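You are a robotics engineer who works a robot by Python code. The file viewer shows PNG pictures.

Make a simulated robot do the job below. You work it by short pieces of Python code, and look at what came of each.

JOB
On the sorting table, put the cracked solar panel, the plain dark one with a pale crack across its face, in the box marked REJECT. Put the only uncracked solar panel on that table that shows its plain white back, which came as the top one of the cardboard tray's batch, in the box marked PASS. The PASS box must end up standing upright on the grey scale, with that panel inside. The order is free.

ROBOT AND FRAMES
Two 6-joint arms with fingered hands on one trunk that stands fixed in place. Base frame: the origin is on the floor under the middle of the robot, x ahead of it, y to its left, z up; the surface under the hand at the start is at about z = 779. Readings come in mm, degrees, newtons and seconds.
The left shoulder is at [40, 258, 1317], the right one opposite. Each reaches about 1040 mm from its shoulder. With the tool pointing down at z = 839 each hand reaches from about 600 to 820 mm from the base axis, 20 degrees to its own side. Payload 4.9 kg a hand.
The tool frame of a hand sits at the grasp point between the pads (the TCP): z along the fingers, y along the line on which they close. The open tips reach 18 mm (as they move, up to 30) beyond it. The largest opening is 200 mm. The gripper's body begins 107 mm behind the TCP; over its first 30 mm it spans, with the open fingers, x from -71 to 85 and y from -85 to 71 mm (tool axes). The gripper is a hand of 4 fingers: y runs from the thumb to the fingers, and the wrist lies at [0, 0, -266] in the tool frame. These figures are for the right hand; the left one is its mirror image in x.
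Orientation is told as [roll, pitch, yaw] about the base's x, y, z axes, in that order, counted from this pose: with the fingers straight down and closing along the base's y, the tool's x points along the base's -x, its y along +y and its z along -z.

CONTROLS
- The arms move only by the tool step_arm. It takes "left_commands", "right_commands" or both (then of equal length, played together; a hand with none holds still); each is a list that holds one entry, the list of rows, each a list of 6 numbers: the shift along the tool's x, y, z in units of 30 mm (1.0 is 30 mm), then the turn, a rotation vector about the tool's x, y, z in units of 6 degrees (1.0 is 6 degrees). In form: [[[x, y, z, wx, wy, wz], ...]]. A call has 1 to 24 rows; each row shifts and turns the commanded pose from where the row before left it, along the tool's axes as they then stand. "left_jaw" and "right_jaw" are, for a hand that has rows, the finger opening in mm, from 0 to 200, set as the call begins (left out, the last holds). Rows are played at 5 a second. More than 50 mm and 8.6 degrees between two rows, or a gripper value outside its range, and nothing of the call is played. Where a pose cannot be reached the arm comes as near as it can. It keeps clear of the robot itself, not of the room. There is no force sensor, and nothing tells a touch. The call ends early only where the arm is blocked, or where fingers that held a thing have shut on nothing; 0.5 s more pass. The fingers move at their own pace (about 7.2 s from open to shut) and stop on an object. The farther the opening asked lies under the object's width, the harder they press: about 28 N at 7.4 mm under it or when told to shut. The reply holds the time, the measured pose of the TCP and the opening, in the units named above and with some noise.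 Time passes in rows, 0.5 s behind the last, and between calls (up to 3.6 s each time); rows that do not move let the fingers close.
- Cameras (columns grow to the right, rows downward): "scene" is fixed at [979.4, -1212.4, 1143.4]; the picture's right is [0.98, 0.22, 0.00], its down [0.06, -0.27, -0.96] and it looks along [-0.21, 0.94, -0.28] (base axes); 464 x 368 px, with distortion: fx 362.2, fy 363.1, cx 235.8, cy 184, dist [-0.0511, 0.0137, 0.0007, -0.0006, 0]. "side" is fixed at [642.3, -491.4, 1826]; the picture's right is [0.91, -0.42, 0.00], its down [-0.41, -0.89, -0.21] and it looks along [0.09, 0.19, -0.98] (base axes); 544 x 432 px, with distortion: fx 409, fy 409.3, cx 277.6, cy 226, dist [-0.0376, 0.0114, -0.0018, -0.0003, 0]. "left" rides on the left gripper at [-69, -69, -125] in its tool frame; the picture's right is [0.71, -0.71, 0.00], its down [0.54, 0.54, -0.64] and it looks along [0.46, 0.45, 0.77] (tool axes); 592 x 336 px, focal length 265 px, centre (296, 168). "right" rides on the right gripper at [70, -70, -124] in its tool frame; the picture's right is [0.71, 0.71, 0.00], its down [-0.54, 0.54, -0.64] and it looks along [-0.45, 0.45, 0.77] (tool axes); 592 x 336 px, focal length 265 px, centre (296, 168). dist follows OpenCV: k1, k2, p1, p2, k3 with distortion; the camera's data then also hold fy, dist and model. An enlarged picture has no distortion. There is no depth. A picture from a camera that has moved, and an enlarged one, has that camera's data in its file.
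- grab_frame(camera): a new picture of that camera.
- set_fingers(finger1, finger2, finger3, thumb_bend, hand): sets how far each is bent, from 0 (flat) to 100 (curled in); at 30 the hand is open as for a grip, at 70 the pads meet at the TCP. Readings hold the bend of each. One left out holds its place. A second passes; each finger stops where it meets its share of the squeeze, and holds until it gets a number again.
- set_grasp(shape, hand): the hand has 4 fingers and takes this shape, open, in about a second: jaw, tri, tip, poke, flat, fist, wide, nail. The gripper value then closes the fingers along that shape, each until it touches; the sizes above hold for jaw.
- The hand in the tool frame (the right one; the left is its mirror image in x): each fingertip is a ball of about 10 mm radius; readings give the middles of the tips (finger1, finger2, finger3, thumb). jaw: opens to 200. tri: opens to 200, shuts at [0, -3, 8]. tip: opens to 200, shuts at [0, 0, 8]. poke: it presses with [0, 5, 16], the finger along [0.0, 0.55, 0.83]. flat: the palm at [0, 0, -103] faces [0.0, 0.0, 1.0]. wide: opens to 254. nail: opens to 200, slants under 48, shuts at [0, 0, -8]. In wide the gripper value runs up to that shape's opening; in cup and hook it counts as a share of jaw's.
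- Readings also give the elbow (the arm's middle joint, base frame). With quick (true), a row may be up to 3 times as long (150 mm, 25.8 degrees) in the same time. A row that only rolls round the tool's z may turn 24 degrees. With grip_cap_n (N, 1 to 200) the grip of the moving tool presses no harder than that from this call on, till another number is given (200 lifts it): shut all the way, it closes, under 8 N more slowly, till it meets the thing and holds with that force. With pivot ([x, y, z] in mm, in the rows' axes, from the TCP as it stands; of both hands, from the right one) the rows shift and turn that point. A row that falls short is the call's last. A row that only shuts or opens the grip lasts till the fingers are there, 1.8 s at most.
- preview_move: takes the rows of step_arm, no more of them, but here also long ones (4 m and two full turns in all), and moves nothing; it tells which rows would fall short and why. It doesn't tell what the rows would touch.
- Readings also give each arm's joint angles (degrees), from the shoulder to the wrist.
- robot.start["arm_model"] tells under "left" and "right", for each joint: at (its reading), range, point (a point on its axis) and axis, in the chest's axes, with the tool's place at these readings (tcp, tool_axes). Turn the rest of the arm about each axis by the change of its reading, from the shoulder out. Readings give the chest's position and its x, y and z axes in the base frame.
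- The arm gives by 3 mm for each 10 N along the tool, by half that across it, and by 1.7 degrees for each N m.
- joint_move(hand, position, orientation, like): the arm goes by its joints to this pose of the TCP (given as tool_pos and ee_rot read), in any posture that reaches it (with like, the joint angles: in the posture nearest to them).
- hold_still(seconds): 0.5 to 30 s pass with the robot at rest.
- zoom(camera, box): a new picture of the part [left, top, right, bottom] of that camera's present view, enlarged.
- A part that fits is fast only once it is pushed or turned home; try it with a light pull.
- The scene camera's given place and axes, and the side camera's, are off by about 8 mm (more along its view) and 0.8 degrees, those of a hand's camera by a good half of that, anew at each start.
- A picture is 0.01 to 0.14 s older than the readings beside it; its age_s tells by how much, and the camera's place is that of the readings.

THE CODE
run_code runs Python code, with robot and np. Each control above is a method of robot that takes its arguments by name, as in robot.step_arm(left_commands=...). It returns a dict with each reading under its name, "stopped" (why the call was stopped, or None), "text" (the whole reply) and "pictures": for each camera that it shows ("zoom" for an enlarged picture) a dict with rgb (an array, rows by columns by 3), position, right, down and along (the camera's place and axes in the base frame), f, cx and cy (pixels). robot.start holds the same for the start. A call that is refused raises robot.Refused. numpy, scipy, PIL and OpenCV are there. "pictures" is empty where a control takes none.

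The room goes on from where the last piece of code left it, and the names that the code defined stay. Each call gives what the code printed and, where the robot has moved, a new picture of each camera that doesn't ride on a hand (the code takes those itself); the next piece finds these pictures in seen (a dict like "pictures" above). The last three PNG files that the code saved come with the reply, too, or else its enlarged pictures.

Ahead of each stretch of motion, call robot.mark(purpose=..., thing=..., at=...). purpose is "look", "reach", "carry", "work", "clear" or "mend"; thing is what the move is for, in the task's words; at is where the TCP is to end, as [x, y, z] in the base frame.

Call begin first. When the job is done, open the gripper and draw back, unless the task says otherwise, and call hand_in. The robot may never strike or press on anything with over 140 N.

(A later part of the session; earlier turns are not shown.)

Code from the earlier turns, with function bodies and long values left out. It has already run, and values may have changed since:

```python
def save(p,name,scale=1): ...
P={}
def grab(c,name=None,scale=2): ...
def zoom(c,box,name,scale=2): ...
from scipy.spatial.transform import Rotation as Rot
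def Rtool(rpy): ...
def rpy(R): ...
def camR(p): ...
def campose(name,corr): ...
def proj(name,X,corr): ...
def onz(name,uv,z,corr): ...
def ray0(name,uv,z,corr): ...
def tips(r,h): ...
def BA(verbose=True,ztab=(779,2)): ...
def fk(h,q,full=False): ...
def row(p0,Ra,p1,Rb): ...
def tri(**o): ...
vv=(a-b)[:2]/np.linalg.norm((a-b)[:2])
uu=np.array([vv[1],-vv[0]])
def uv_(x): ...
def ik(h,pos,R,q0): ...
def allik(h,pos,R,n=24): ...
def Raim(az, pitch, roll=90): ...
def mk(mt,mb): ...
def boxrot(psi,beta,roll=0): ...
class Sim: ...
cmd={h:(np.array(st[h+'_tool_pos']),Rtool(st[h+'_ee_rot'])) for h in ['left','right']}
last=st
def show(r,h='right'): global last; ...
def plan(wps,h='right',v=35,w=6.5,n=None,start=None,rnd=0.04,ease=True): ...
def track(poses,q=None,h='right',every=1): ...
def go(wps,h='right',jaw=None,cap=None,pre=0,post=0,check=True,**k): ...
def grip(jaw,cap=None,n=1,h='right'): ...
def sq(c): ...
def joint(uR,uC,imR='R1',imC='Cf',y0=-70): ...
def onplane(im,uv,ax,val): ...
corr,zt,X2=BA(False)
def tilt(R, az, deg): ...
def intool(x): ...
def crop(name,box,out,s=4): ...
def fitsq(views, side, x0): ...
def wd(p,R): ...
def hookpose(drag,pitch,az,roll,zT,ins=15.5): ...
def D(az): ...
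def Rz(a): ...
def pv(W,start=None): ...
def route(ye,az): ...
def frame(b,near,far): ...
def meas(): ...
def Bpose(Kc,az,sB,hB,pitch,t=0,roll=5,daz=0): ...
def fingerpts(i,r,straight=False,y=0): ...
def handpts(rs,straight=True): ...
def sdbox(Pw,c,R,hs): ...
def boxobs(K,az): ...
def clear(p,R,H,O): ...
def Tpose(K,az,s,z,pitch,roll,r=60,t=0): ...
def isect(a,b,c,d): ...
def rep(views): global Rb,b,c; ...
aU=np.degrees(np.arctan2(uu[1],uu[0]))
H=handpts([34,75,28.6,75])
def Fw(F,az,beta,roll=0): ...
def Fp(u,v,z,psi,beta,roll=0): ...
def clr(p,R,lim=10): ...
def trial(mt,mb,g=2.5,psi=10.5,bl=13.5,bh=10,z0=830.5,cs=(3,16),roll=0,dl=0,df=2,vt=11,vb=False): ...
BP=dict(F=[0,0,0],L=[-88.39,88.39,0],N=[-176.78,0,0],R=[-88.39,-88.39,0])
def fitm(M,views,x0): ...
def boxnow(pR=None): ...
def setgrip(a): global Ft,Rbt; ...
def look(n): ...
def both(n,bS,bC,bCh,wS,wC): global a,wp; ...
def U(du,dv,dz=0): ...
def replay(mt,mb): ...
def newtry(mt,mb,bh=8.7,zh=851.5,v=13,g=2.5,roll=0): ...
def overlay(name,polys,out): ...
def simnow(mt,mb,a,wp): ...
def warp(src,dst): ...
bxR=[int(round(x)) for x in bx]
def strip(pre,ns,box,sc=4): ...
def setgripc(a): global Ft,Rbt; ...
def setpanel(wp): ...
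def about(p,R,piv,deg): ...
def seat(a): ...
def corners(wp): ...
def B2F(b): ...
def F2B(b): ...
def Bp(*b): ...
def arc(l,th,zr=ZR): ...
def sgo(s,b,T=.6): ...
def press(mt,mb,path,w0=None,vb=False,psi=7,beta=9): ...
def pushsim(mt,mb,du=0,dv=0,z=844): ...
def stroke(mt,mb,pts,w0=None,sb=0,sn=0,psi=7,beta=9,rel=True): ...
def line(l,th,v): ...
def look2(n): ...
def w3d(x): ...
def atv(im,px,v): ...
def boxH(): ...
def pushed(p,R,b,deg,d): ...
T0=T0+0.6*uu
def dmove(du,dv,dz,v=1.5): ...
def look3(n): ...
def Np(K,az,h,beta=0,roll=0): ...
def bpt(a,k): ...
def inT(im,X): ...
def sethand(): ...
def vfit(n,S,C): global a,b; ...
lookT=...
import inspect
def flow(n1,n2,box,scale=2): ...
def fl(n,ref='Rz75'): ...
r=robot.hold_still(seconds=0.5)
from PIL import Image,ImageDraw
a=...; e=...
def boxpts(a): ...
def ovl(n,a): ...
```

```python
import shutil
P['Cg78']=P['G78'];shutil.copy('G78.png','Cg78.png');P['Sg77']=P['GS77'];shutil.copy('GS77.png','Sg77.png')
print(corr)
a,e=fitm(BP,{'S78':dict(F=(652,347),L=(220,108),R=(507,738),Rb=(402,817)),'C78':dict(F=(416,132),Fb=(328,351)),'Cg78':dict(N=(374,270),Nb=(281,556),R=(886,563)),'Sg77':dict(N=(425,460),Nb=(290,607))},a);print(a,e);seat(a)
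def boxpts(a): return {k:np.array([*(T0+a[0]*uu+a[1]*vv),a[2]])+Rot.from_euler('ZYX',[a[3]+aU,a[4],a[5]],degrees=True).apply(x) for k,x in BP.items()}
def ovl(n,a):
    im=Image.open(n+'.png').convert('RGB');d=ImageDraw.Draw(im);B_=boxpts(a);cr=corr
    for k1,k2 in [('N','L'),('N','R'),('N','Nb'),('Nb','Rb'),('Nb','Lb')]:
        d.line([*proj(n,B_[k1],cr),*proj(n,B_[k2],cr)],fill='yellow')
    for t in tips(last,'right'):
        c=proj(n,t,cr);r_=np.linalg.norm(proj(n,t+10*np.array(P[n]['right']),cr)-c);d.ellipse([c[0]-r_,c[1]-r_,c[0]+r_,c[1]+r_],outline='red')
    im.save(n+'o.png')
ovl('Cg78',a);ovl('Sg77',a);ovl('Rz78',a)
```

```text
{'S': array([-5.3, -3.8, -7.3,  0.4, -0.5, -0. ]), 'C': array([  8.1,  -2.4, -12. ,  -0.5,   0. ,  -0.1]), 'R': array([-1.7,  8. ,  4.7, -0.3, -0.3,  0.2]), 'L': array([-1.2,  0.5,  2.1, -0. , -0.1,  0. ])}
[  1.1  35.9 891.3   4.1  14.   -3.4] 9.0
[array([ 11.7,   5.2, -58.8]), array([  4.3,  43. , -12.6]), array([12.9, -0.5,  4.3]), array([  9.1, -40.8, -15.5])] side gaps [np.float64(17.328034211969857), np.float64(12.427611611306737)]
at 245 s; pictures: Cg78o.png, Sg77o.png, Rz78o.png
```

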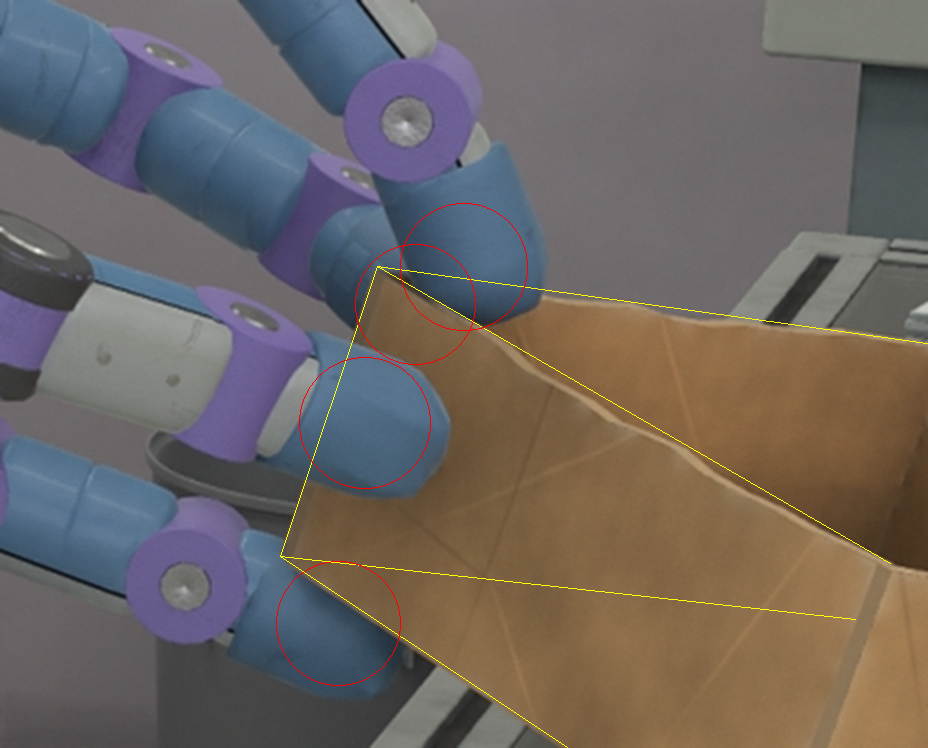

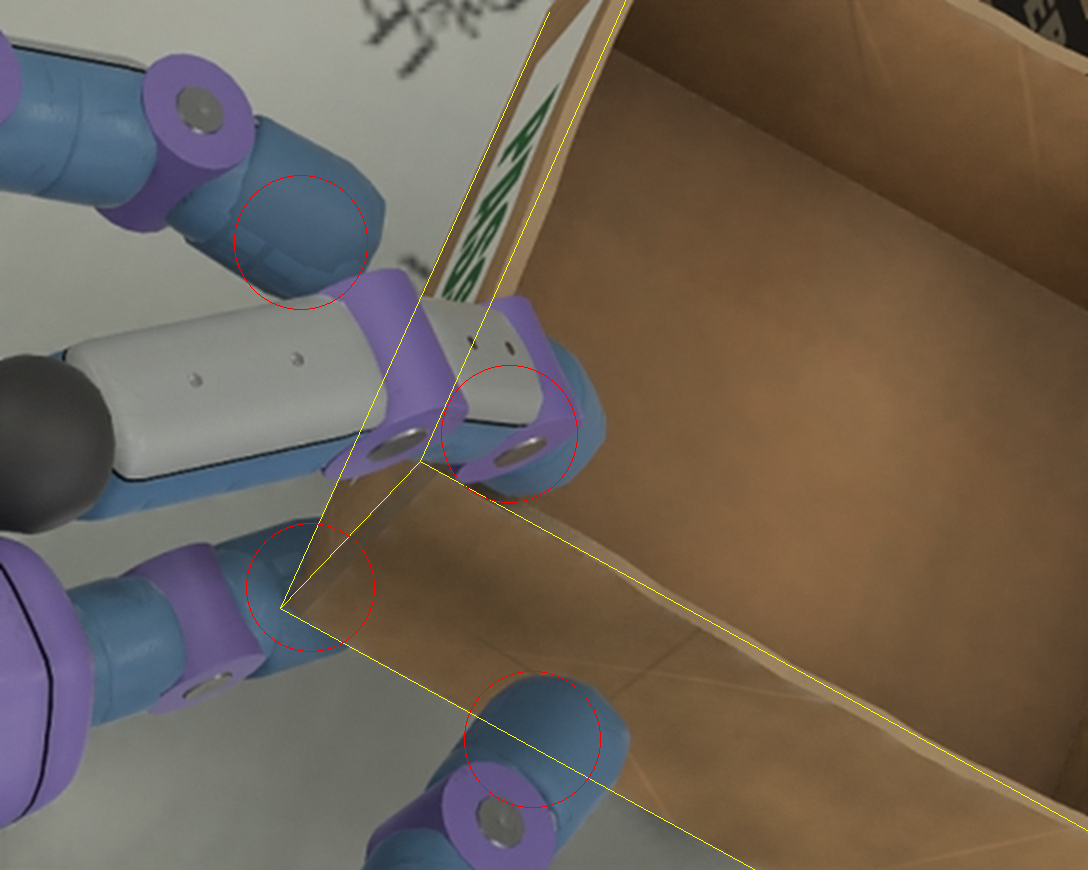

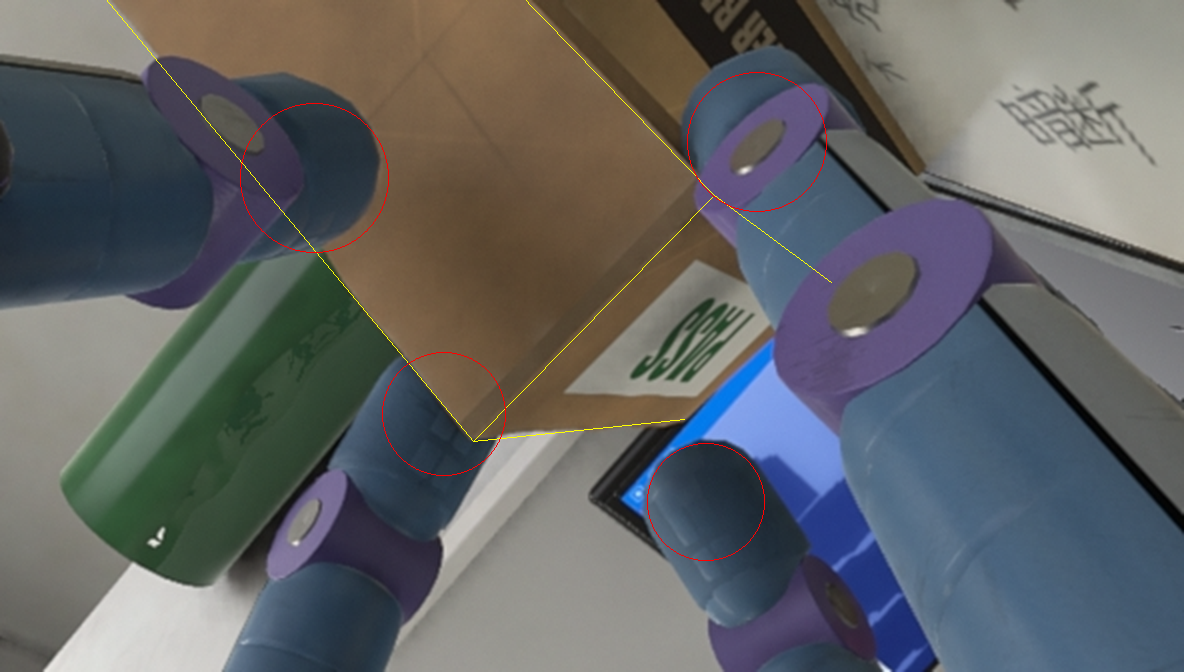

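```python
import linecache
ks=sorted([k for k in linecache.cache if k.startswith('code') and k[4:].isdigit()],key=lambda k:int(k[4:]))
print(ks[-1])
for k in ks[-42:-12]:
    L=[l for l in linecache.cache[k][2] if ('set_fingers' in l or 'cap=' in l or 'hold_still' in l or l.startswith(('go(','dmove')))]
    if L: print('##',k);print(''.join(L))
```

```text
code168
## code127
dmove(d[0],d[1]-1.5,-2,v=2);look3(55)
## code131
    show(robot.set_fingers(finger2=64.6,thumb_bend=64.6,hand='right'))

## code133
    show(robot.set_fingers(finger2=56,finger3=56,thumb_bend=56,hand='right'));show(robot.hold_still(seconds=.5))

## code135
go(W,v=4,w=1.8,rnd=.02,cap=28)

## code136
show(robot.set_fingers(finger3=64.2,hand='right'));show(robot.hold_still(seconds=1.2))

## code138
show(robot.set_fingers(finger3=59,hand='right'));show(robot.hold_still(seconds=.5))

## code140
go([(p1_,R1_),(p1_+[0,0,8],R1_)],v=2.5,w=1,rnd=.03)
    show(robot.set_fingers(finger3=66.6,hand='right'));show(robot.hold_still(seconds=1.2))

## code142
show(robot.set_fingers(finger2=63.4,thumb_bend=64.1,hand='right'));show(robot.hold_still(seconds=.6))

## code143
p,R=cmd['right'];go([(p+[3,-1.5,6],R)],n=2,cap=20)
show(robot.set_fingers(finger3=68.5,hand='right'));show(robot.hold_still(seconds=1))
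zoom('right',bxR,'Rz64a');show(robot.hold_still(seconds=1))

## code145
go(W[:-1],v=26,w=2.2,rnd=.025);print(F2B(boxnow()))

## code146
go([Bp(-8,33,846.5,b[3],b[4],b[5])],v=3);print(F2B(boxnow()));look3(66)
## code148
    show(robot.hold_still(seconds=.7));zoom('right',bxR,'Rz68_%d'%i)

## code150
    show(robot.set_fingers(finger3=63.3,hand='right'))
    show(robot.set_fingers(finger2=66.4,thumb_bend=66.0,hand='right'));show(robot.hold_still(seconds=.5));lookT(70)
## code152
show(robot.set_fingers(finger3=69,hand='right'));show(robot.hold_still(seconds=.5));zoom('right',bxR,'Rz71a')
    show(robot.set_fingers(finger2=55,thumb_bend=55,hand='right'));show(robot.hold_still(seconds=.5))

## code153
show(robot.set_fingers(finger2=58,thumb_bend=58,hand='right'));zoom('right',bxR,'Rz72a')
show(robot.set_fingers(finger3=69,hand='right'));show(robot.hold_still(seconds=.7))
at 245 s; pictures: none, as the robot has not moved
```

```python
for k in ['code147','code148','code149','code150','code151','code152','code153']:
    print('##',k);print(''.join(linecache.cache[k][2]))
import os
ims=[Image.open(n+'.png').resize((592,336)) for n in ['Rz66','Rz67','Rz68_1','Rz70','Rz71a','Rz72a'] if os.path.exists(n+'.png')]
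M_=Image.new('RGB',(592*2,336*3))
for i,im in enumerate(ims): M_.paste(im,(592*(i%2),336*(i//2)))
M_.save('hist.png');print(len(ims))
```

```text
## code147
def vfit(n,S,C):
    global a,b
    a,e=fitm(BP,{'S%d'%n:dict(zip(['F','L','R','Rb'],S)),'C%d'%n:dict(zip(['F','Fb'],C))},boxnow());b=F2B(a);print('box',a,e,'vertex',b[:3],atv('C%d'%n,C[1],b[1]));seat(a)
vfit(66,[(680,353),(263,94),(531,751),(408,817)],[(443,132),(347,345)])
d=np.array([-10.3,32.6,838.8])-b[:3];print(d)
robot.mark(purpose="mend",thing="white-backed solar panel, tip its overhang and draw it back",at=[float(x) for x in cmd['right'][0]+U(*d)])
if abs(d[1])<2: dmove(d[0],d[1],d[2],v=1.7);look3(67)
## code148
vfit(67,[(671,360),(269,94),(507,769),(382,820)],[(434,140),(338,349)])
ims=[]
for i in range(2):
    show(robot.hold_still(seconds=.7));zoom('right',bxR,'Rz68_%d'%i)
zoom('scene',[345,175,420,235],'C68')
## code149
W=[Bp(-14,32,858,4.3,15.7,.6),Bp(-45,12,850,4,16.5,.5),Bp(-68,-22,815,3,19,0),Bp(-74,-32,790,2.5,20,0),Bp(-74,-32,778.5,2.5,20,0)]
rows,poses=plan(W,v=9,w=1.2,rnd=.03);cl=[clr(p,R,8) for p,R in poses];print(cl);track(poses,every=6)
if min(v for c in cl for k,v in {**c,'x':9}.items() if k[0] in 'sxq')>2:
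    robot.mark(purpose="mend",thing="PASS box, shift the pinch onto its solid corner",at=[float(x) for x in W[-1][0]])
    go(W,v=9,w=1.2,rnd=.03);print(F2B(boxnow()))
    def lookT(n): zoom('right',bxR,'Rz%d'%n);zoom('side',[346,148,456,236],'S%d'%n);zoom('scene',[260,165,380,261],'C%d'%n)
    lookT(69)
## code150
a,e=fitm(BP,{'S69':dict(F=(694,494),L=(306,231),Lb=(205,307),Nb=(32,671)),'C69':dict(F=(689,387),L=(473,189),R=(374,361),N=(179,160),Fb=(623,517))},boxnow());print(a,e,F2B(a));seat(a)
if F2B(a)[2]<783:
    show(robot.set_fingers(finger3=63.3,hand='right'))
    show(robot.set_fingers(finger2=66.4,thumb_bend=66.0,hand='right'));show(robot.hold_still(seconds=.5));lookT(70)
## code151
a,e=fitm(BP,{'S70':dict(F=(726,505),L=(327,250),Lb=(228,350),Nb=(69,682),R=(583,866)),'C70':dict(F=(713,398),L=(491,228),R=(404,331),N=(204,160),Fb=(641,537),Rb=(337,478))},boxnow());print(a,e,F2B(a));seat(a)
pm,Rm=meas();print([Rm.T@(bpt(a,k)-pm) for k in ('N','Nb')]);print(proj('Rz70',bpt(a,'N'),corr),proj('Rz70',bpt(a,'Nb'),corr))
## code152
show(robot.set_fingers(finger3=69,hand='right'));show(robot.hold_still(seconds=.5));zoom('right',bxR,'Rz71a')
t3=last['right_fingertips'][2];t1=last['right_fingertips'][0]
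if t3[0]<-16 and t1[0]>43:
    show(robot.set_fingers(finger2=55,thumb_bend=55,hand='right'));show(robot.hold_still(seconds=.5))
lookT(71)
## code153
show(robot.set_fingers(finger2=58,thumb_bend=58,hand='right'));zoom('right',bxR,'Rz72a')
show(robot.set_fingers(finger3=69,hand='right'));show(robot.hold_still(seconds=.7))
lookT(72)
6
at 245 s; pictures: hist.png
```

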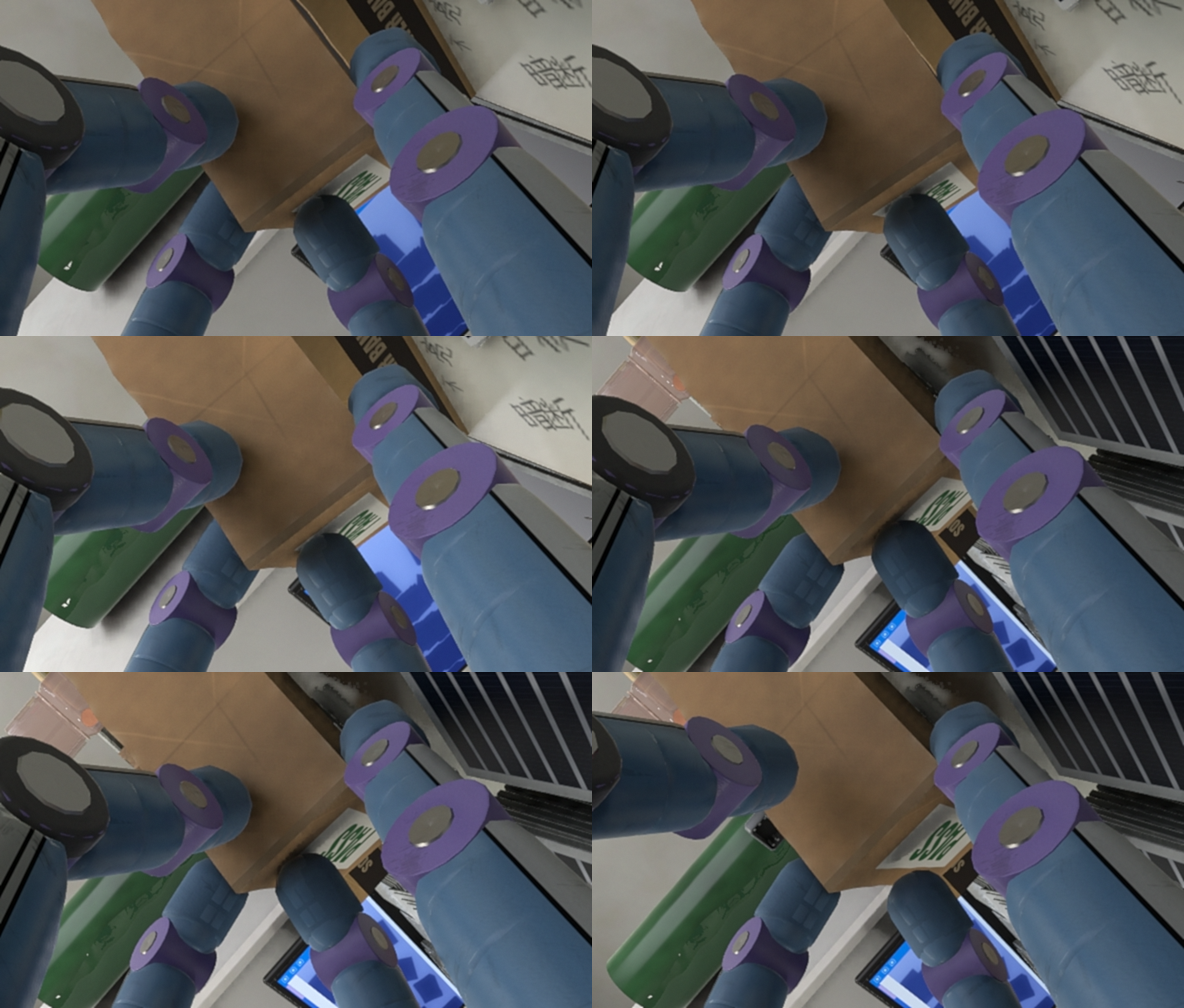

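```python
b0=F2B(boxnow(cmd['right']));print(b0)
W=[Bp(b0[0],b0[1],849,*b0[3:]),Bp(-16,31,857,*b0[3:]),Bp(-45,12,850,4,16.5,-4),Bp(-68,-22,815,3,19.5,-3),Bp(-74,-32,790,2.5,21.5,-3),Bp(-74,-32,774.5,2.5,21.5,-3)]
rows,poses=plan(W,v=9,w=1.2,rnd=.02);cl=[clr(p,R,8) for p,R in poses];print(cl);track(poses,every=6)
if min(v for c in cl for k,v in {**c,'x':9}.items() if k[0] in 'sxq')>2:
    robot.mark(purpose="mend",thing="PASS box, shift the pinch onto its solid corner",at=[float(x) for x in W[-1][0]])
    go(W,v=9,w=1.2,rnd=.02);print(F2B(boxnow()))
    lookT(79);fl(79)
```

```text
[-11.1  32.2 838.2   4.1  15.6  -4.3]
[{'panel/box': -0.8}, {'panel/box': 5.4}, {}, {}, {}, {}, {}, {}, {}, {}, {}, {}, {}, {}, {}, {'q/box': 7.7, 'tab/box': 5.8}, {'q/box': 4.5, 's1/f1': 7.1, 's2/f1': 6.8, 'tab/box': -0.5}, {'q/box': 3.5, 's1/f1': 6.0, 's2/f1': 3.6, 'tab/box': -3.9}]
0 [ 972.8 -291.9  926.1] [ -1.4 -66.3  -2.7] [ 46.8   1.3   0.   40.3  -1.2 -24.3 -75.5] 0.0
6 [ 939.3 -304.   937.3] [ -0.5 -65.5  -3.6] [ 38.8   2.6   0.   56.    5.6 -34.1 -75.9] 0.0
12 [ 912.1 -332.9  908.3] [  2.  -62.3  -7.3] [ 34.8   5.2   0.   60.   10.  -37.9 -74.7] 0.0
17 [ 908.2 -339.9  875.4] [  2.1 -60.5  -7.8] [ 35.1   5.5   0.   55.8   9.6 -35.4 -75.2] 0.0
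t 249.2 stop None pos [909.2, -339.2, 875.7] rot [2.0, -60.7, -7.6] gap 48.7 bend [52.0, 57.0, 65.0, 57.0]
  q [35.2, 5.4, 0.0, 55.6, 9.3, -35.2, -75.2] tips [[43.0, 2.9, 20.7], [-0.3, 42.6, 8.1], [-20.2, -0.3, 10.8], [-0.3, -41.4, 8.1]]
  cmd [ 908.2 -339.9  875.4] [  2.1 -60.5  -7.8]
   ["right joints allow a turn about the tool's z of: [240.0, -90.0]"]
[-72.9 -30.7 775.3   2.6  21.3  -3. ]
Rz79 (336, 592, 3) 523.0 258.5 233.1
S79 (435, 544, 3) 1998.6 -334.7 384.0
C79 (374, 464, 3) 1384.0 -92.7 75.3
flow (array([-4.3,  8. ]), 0.986) (array([-4. ,  4.5]), 0.981)
at 249 s; pictures: scene, side, Rz79.png, S79.png, C79.png
```

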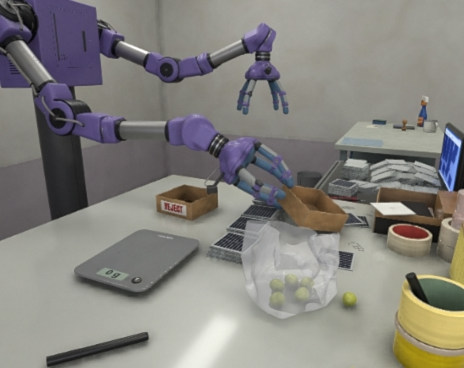

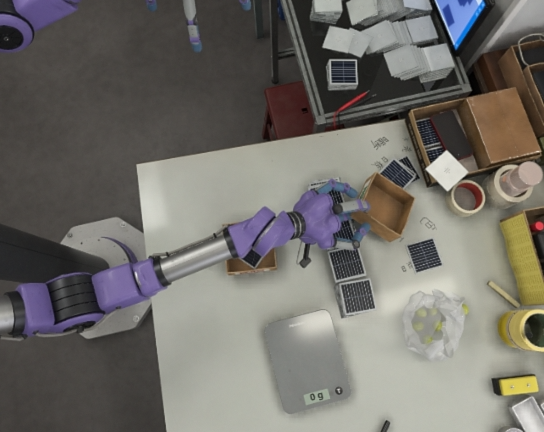

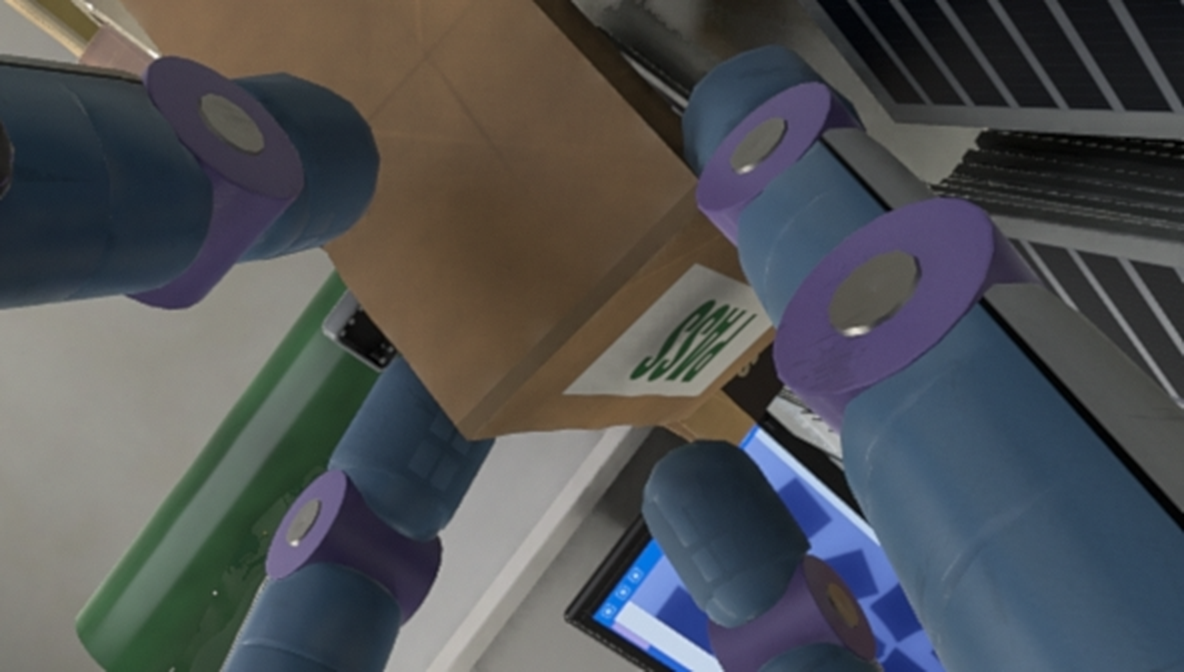

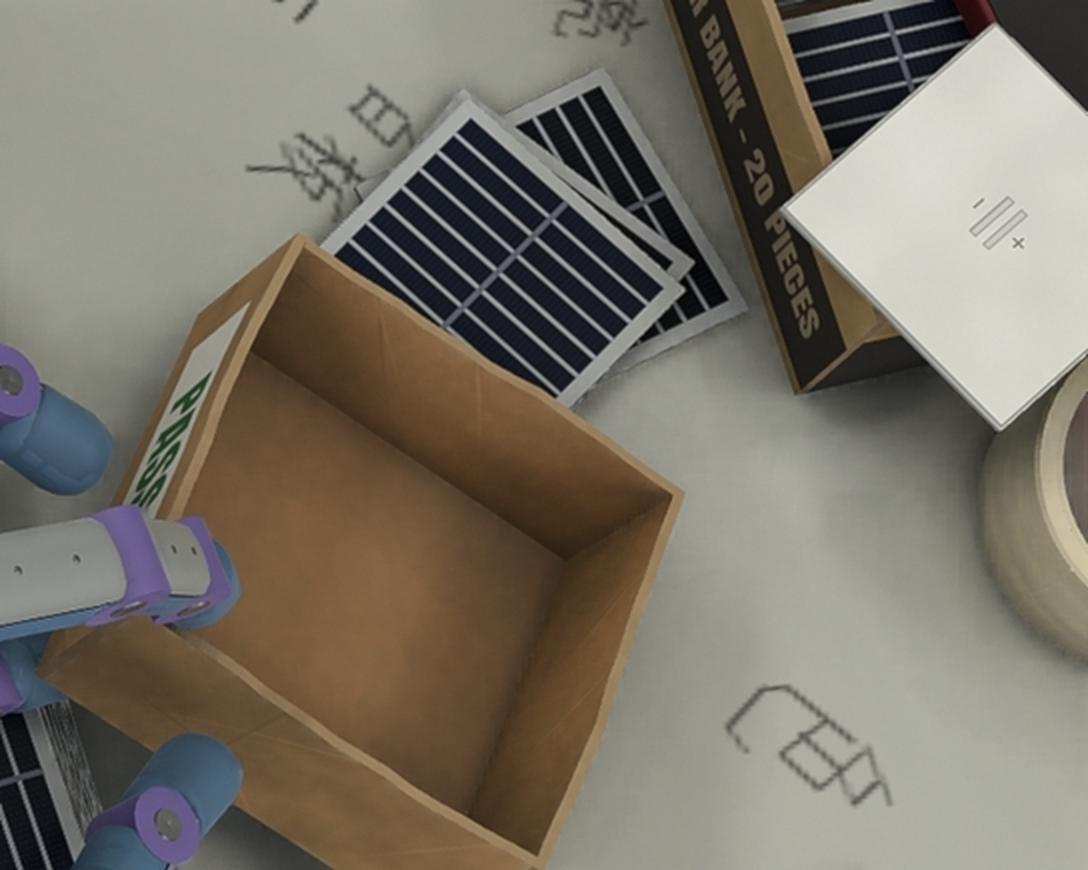

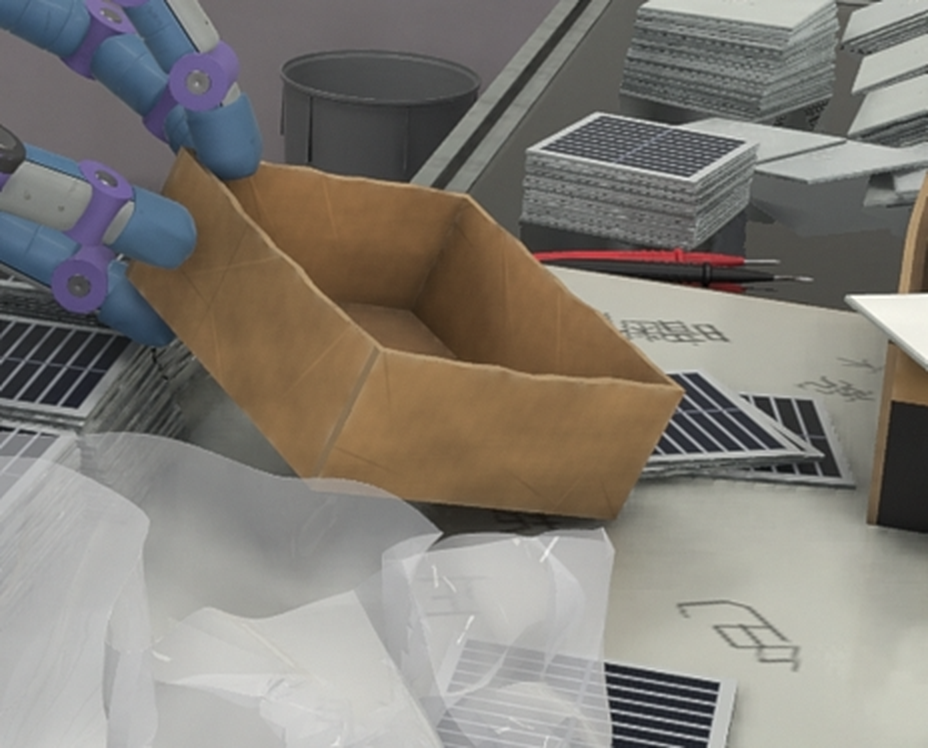

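```python
a,e=fitm(BP,{'S79':dict(F=(686,494),L=(300,233),Lb=(198,316),Nb=(36,673)),'C79':dict(F=(685,390),L=(467,195),R=(379,347),N=(181,149),Fb=(615,521))},boxnow());print(a,e,F2B(a));seat(a)
pm,Rm=meas();print([Rm.T@(bpt(a,k)-pm) for k in ('N','Nb')])
sethand();print(H.keys())
t1=np.array(last['right_fingertips'][0])
for dg in (6,-6):
    p,R=about(*cmd['right'],t1,dg);print(dg,p,rpy(R),clr(p,R))
if F2B(a)[2]<782.5:
    show(robot.set_fingers(finger2=64.8,thumb_bend=64.0,hand='right'));zoom('right',bxR,'Rz80a')
    show(robot.set_fingers(finger3=62,hand='right'));lookT(80)
```

```text
[-56.5 -29.9 825.5   2.7  20.5  -1.8] 3.4 [-73.9 -32.3 778.7   2.7  20.5  -1.8]
[array([ 12.8,   5.1, -58.3]), array([  4.8,  43.1, -12.5]), array([12.9,  0. ,  5.6]), array([  9.5, -40.7, -14.9])] side gaps [np.float64(17.078246293298264), np.float64(12.054620991216716)]
[array([-12.7,   0.2,  -1.1]), array([36.7, -1.2,  6.5])]
dict_keys(['f1', 'f2', 'f3', 'f4', 'palm', 'cam', 'box'])
6 [ 913.1 -340.5  874.8] [  1.8 -54.5  -7.4] {'q/box': 1.5, 's1/f1': 5.9, 's2/f1': 3.5, 'tab/box': -20.0}
-6 [ 903.2 -339.4  875.5] [  2.6 -66.5  -8.4] {'s1/f1': 6.0, 's2/f1': 3.7}
t 250.1 stop None pos [909.1, -339.1, 875.6] rot [1.9, -60.4, -7.7] gap 38.3 bend [52.0, 61.0, 65.0, 64.0]
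  q [35.2, 5.4, 0.0, 55.7, 9.4, -35.3, -75.2] tips [[43.0, 2.9, 20.7], [-0.3, 32.6, 10.4], [-20.2, -0.3, 10.8], [0.0, -25.3, 9.4]]
  cmd [ 908.2 -339.9  875.4] [  2.1 -60.5  -7.8]
Rz80a (336, 592, 3) 523.0 258.5 233.1
t 251.0 stop None pos [909.1, -339.1, 875.8] rot [1.9, -60.7, -7.7] gap 35.7 bend [53.0, 64.0, 62.0, 64.0]
  q [35.2, 5.4, 0.0, 55.7, 9.3, -35.3, -75.2] tips [[41.5, 2.6, 21.0], [0.1, 24.4, 8.5], [-25.6, -0.6, 12.1], [0.0, -25.3, 9.4]]
  cmd [ 908.2 -339.9  875.4] [  2.1 -60.5  -7.8]
Rz80 (336, 592, 3) 523.0 258.5 233.1
S80 (435, 544, 3) 1998.6 -334.7 384.0
C80 (374, 464, 3) 1384.0 -92.7 75.3
at 251 s; pictures: scene, side, Rz80.png, S80.png, C80.png
```

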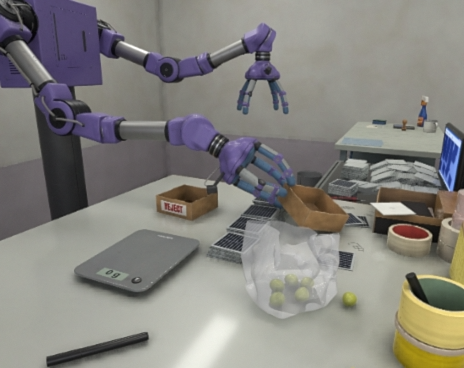

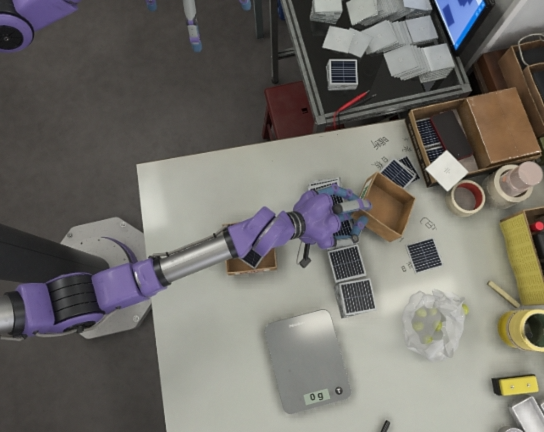

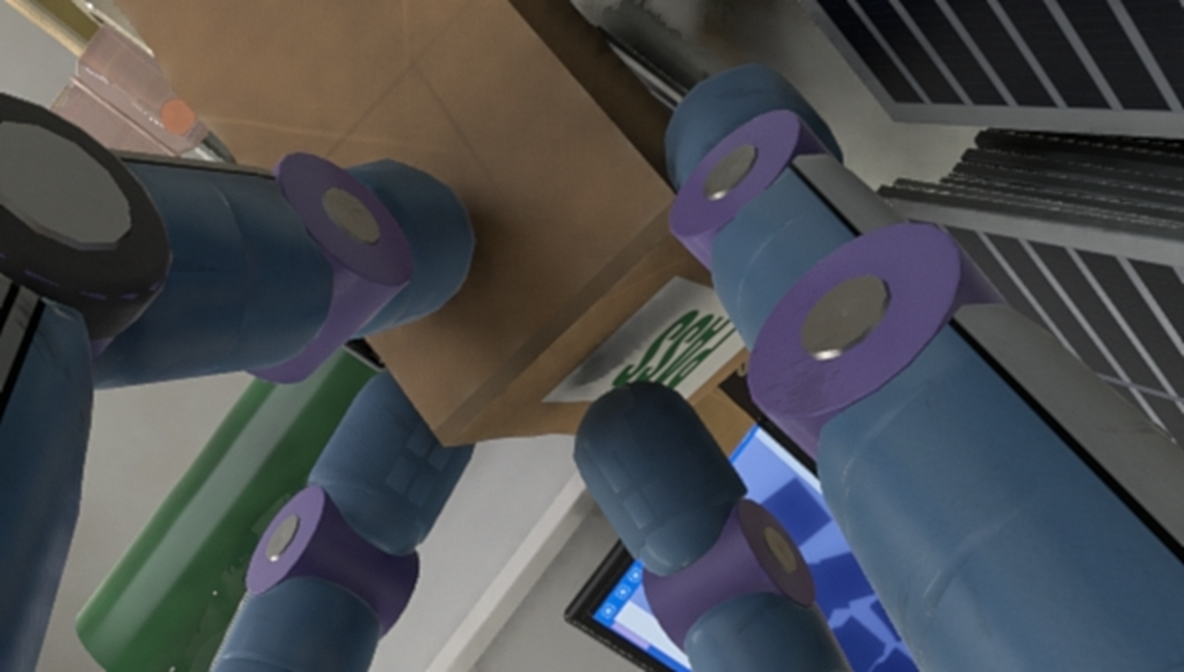

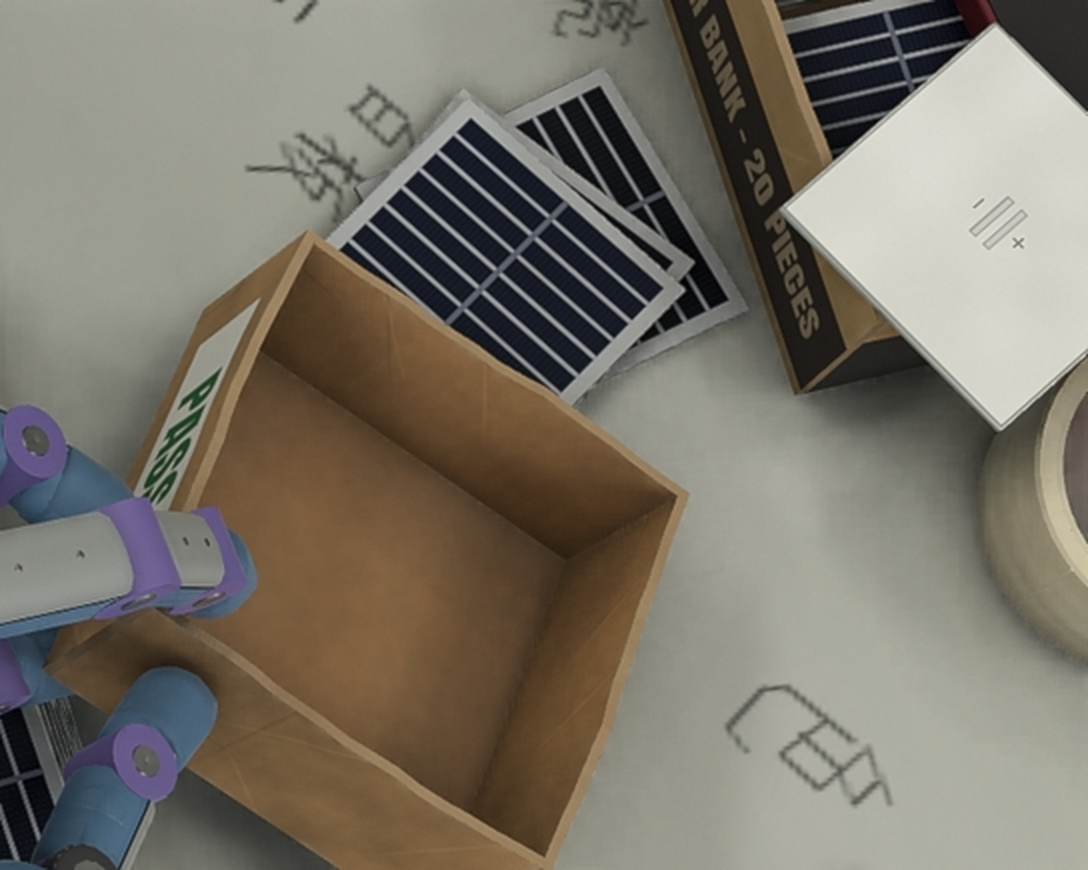

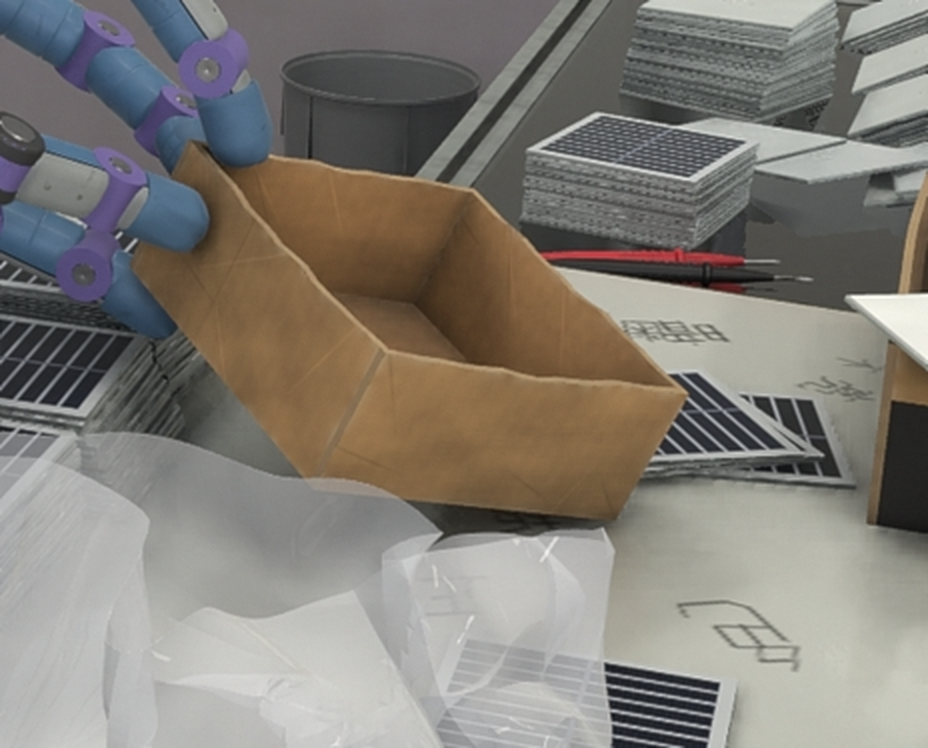

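```python
a,e=fitm(BP,{'S80':dict(F=(690,494),L=(311,229),Lb=(203,309),Nb=(44,668)),'C80':dict(F=(689,392),L=(473,189),R=(384,349),N=(189,140),Fb=(617,521))},a);print(a,e,F2B(a));seat(a)
pm,Rm=meas();print([Rm.T@(bpt(a,k)-pm) for k in ('N','Nb')])
print('rho etc',Rot.from_matrix(np.array([[0,0,1],[0,1,0],[-1,0,0.]])@Rm.T@Rot.from_euler('ZYX',[a[3]+aU,a[4],a[5]],degrees=True).as_matrix()).as_euler('ZYX',degrees=True))
zoom('scene',[268,166,312,210],'Cg80');ovl('Cg80',a);ovl('Rz80',a)
```

```text
[-55.3 -30.  825.    2.9  21.8  -0.8] 3.2 [-73.8 -31.7 778.5   2.9  21.8  -0.8]
[array([ 13.3,   4.7, -60.5]), array([  5.2,  25.6, -17.6]), array([13.4,  0.7,  7.1]), array([  8.6, -24. , -18.2])] side gaps [np.float64(4.394285839880963), np.float64(0.8745355825420926)]
[array([-16.8,  -0.7,  -0.3]), array([32.8, -1.3,  6.3])]
rho etc [-2.9 -7.5 -0.3]
Cg80 (374, 464, 3) 3082.2 -230.2 152.9
at 251 s; pictures: Cg80.png, Cg80o.png, Rz80o.png
```

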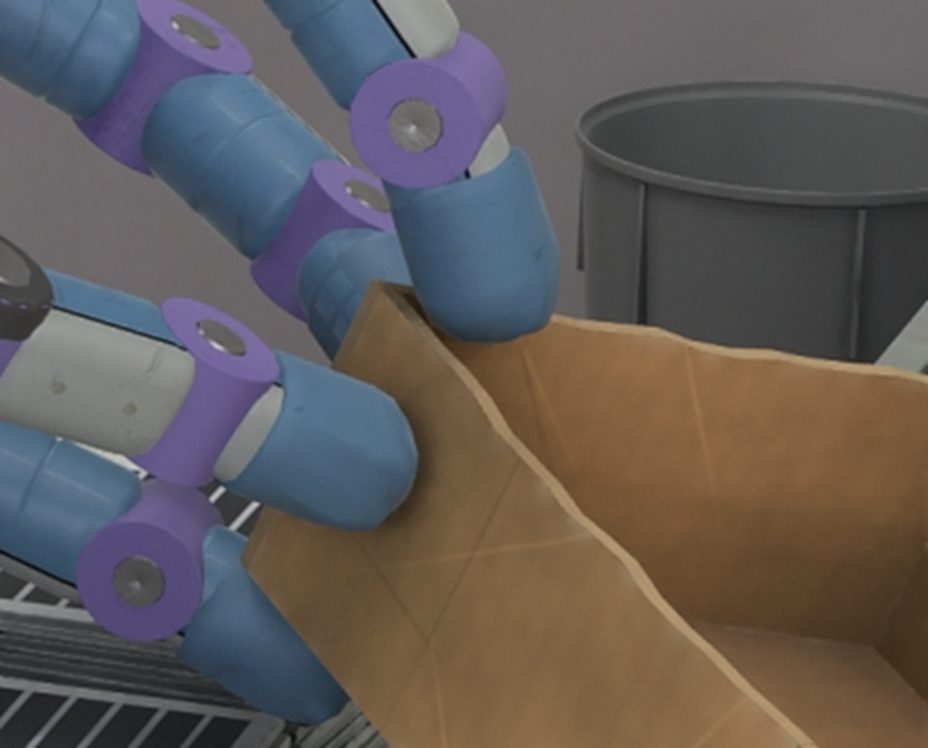

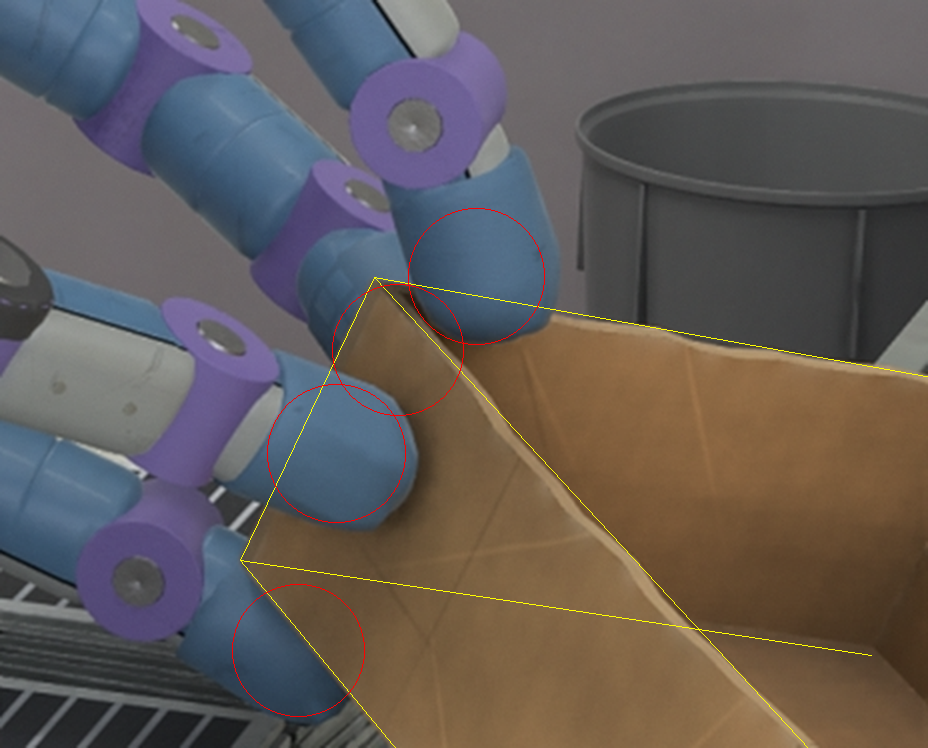

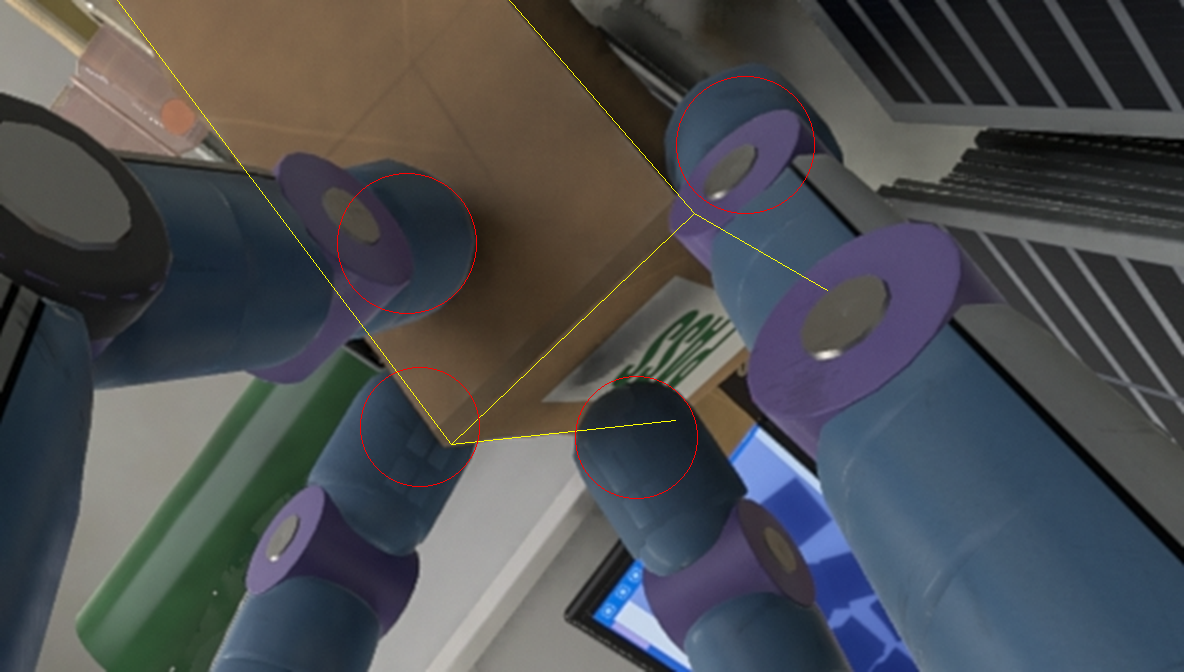

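```python
show(robot.set_fingers(finger3=60.3,finger2=66.2,hand='right'))
t1=np.array([41.5,2.6,21.0]);p,R=about(*cmd['right'],t1,-3.5)
go([(p,R)],n=4)
show(robot.set_fingers(finger2=68.3,thumb_bend=67.1,hand='right'))
lookT(81)
```

```text
t 252.4 stop None pos [909.1, -339.2, 875.7] rot [1.9, -60.7, -7.7] gap 34.6 bend [53.0, 66.0, 59.0, 64.0]
  q [35.2, 5.4, 0.0, 55.7, 9.3, -35.3, -75.2] tips [[38.5, 2.4, 20.4], [-0.2, 19.7, 7.8], [-35.2, -0.2, 9.5], [0.0, -25.3, 9.4]]
  cmd [ 908.2 -339.9  875.4] [  2.1 -60.5  -7.8]
t 253.6 stop None pos [905.4, -338.3, 875.5] rot [2.5, -64.2, -8.1] gap 34.6 bend [53.0, 66.0, 60.0, 64.0]
  q [33.2, 5.4, 0.0, 56.8, 7.1, -30.1, -75.6] tips [[38.5, 2.4, 20.4], [-0.2, 19.7, 7.8], [-34.8, 0.4, 7.5], [0.0, -25.3, 9.4]]
  cmd [ 905.4 -339.6  875.4] [  2.3 -64.   -8.1]
   ["right joints allow a turn about the tool's z of: [250.0, -90.0]"]
t 254.5 stop None pos [905.4, -338.4, 875.4] rot [2.5, -64.2, -8.1] gap 30.9 bend [53.0, 68.0, 60.0, 67.0]
  q [33.2, 5.4, 0.0, 56.8, 7.2, -30.1, -75.6] tips [[38.5, 2.4, 20.4], [0.2, 14.8, 9.9], [-34.8, 0.4, 7.5], [0.9, -16.5, 8.7]]
  cmd [ 905.4 -339.6  875.4] [  2.3 -64.   -8.1]
Rz81 (336, 592, 3) 523.0 258.5 233.1
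S81 (435, 544, 3) 1998.6 -334.7 384.0
C81 (374, 464, 3) 1384.0 -92.7 75.3
at 255 s; pictures: scene, side, Rz81.png, S81.png, C81.png
```

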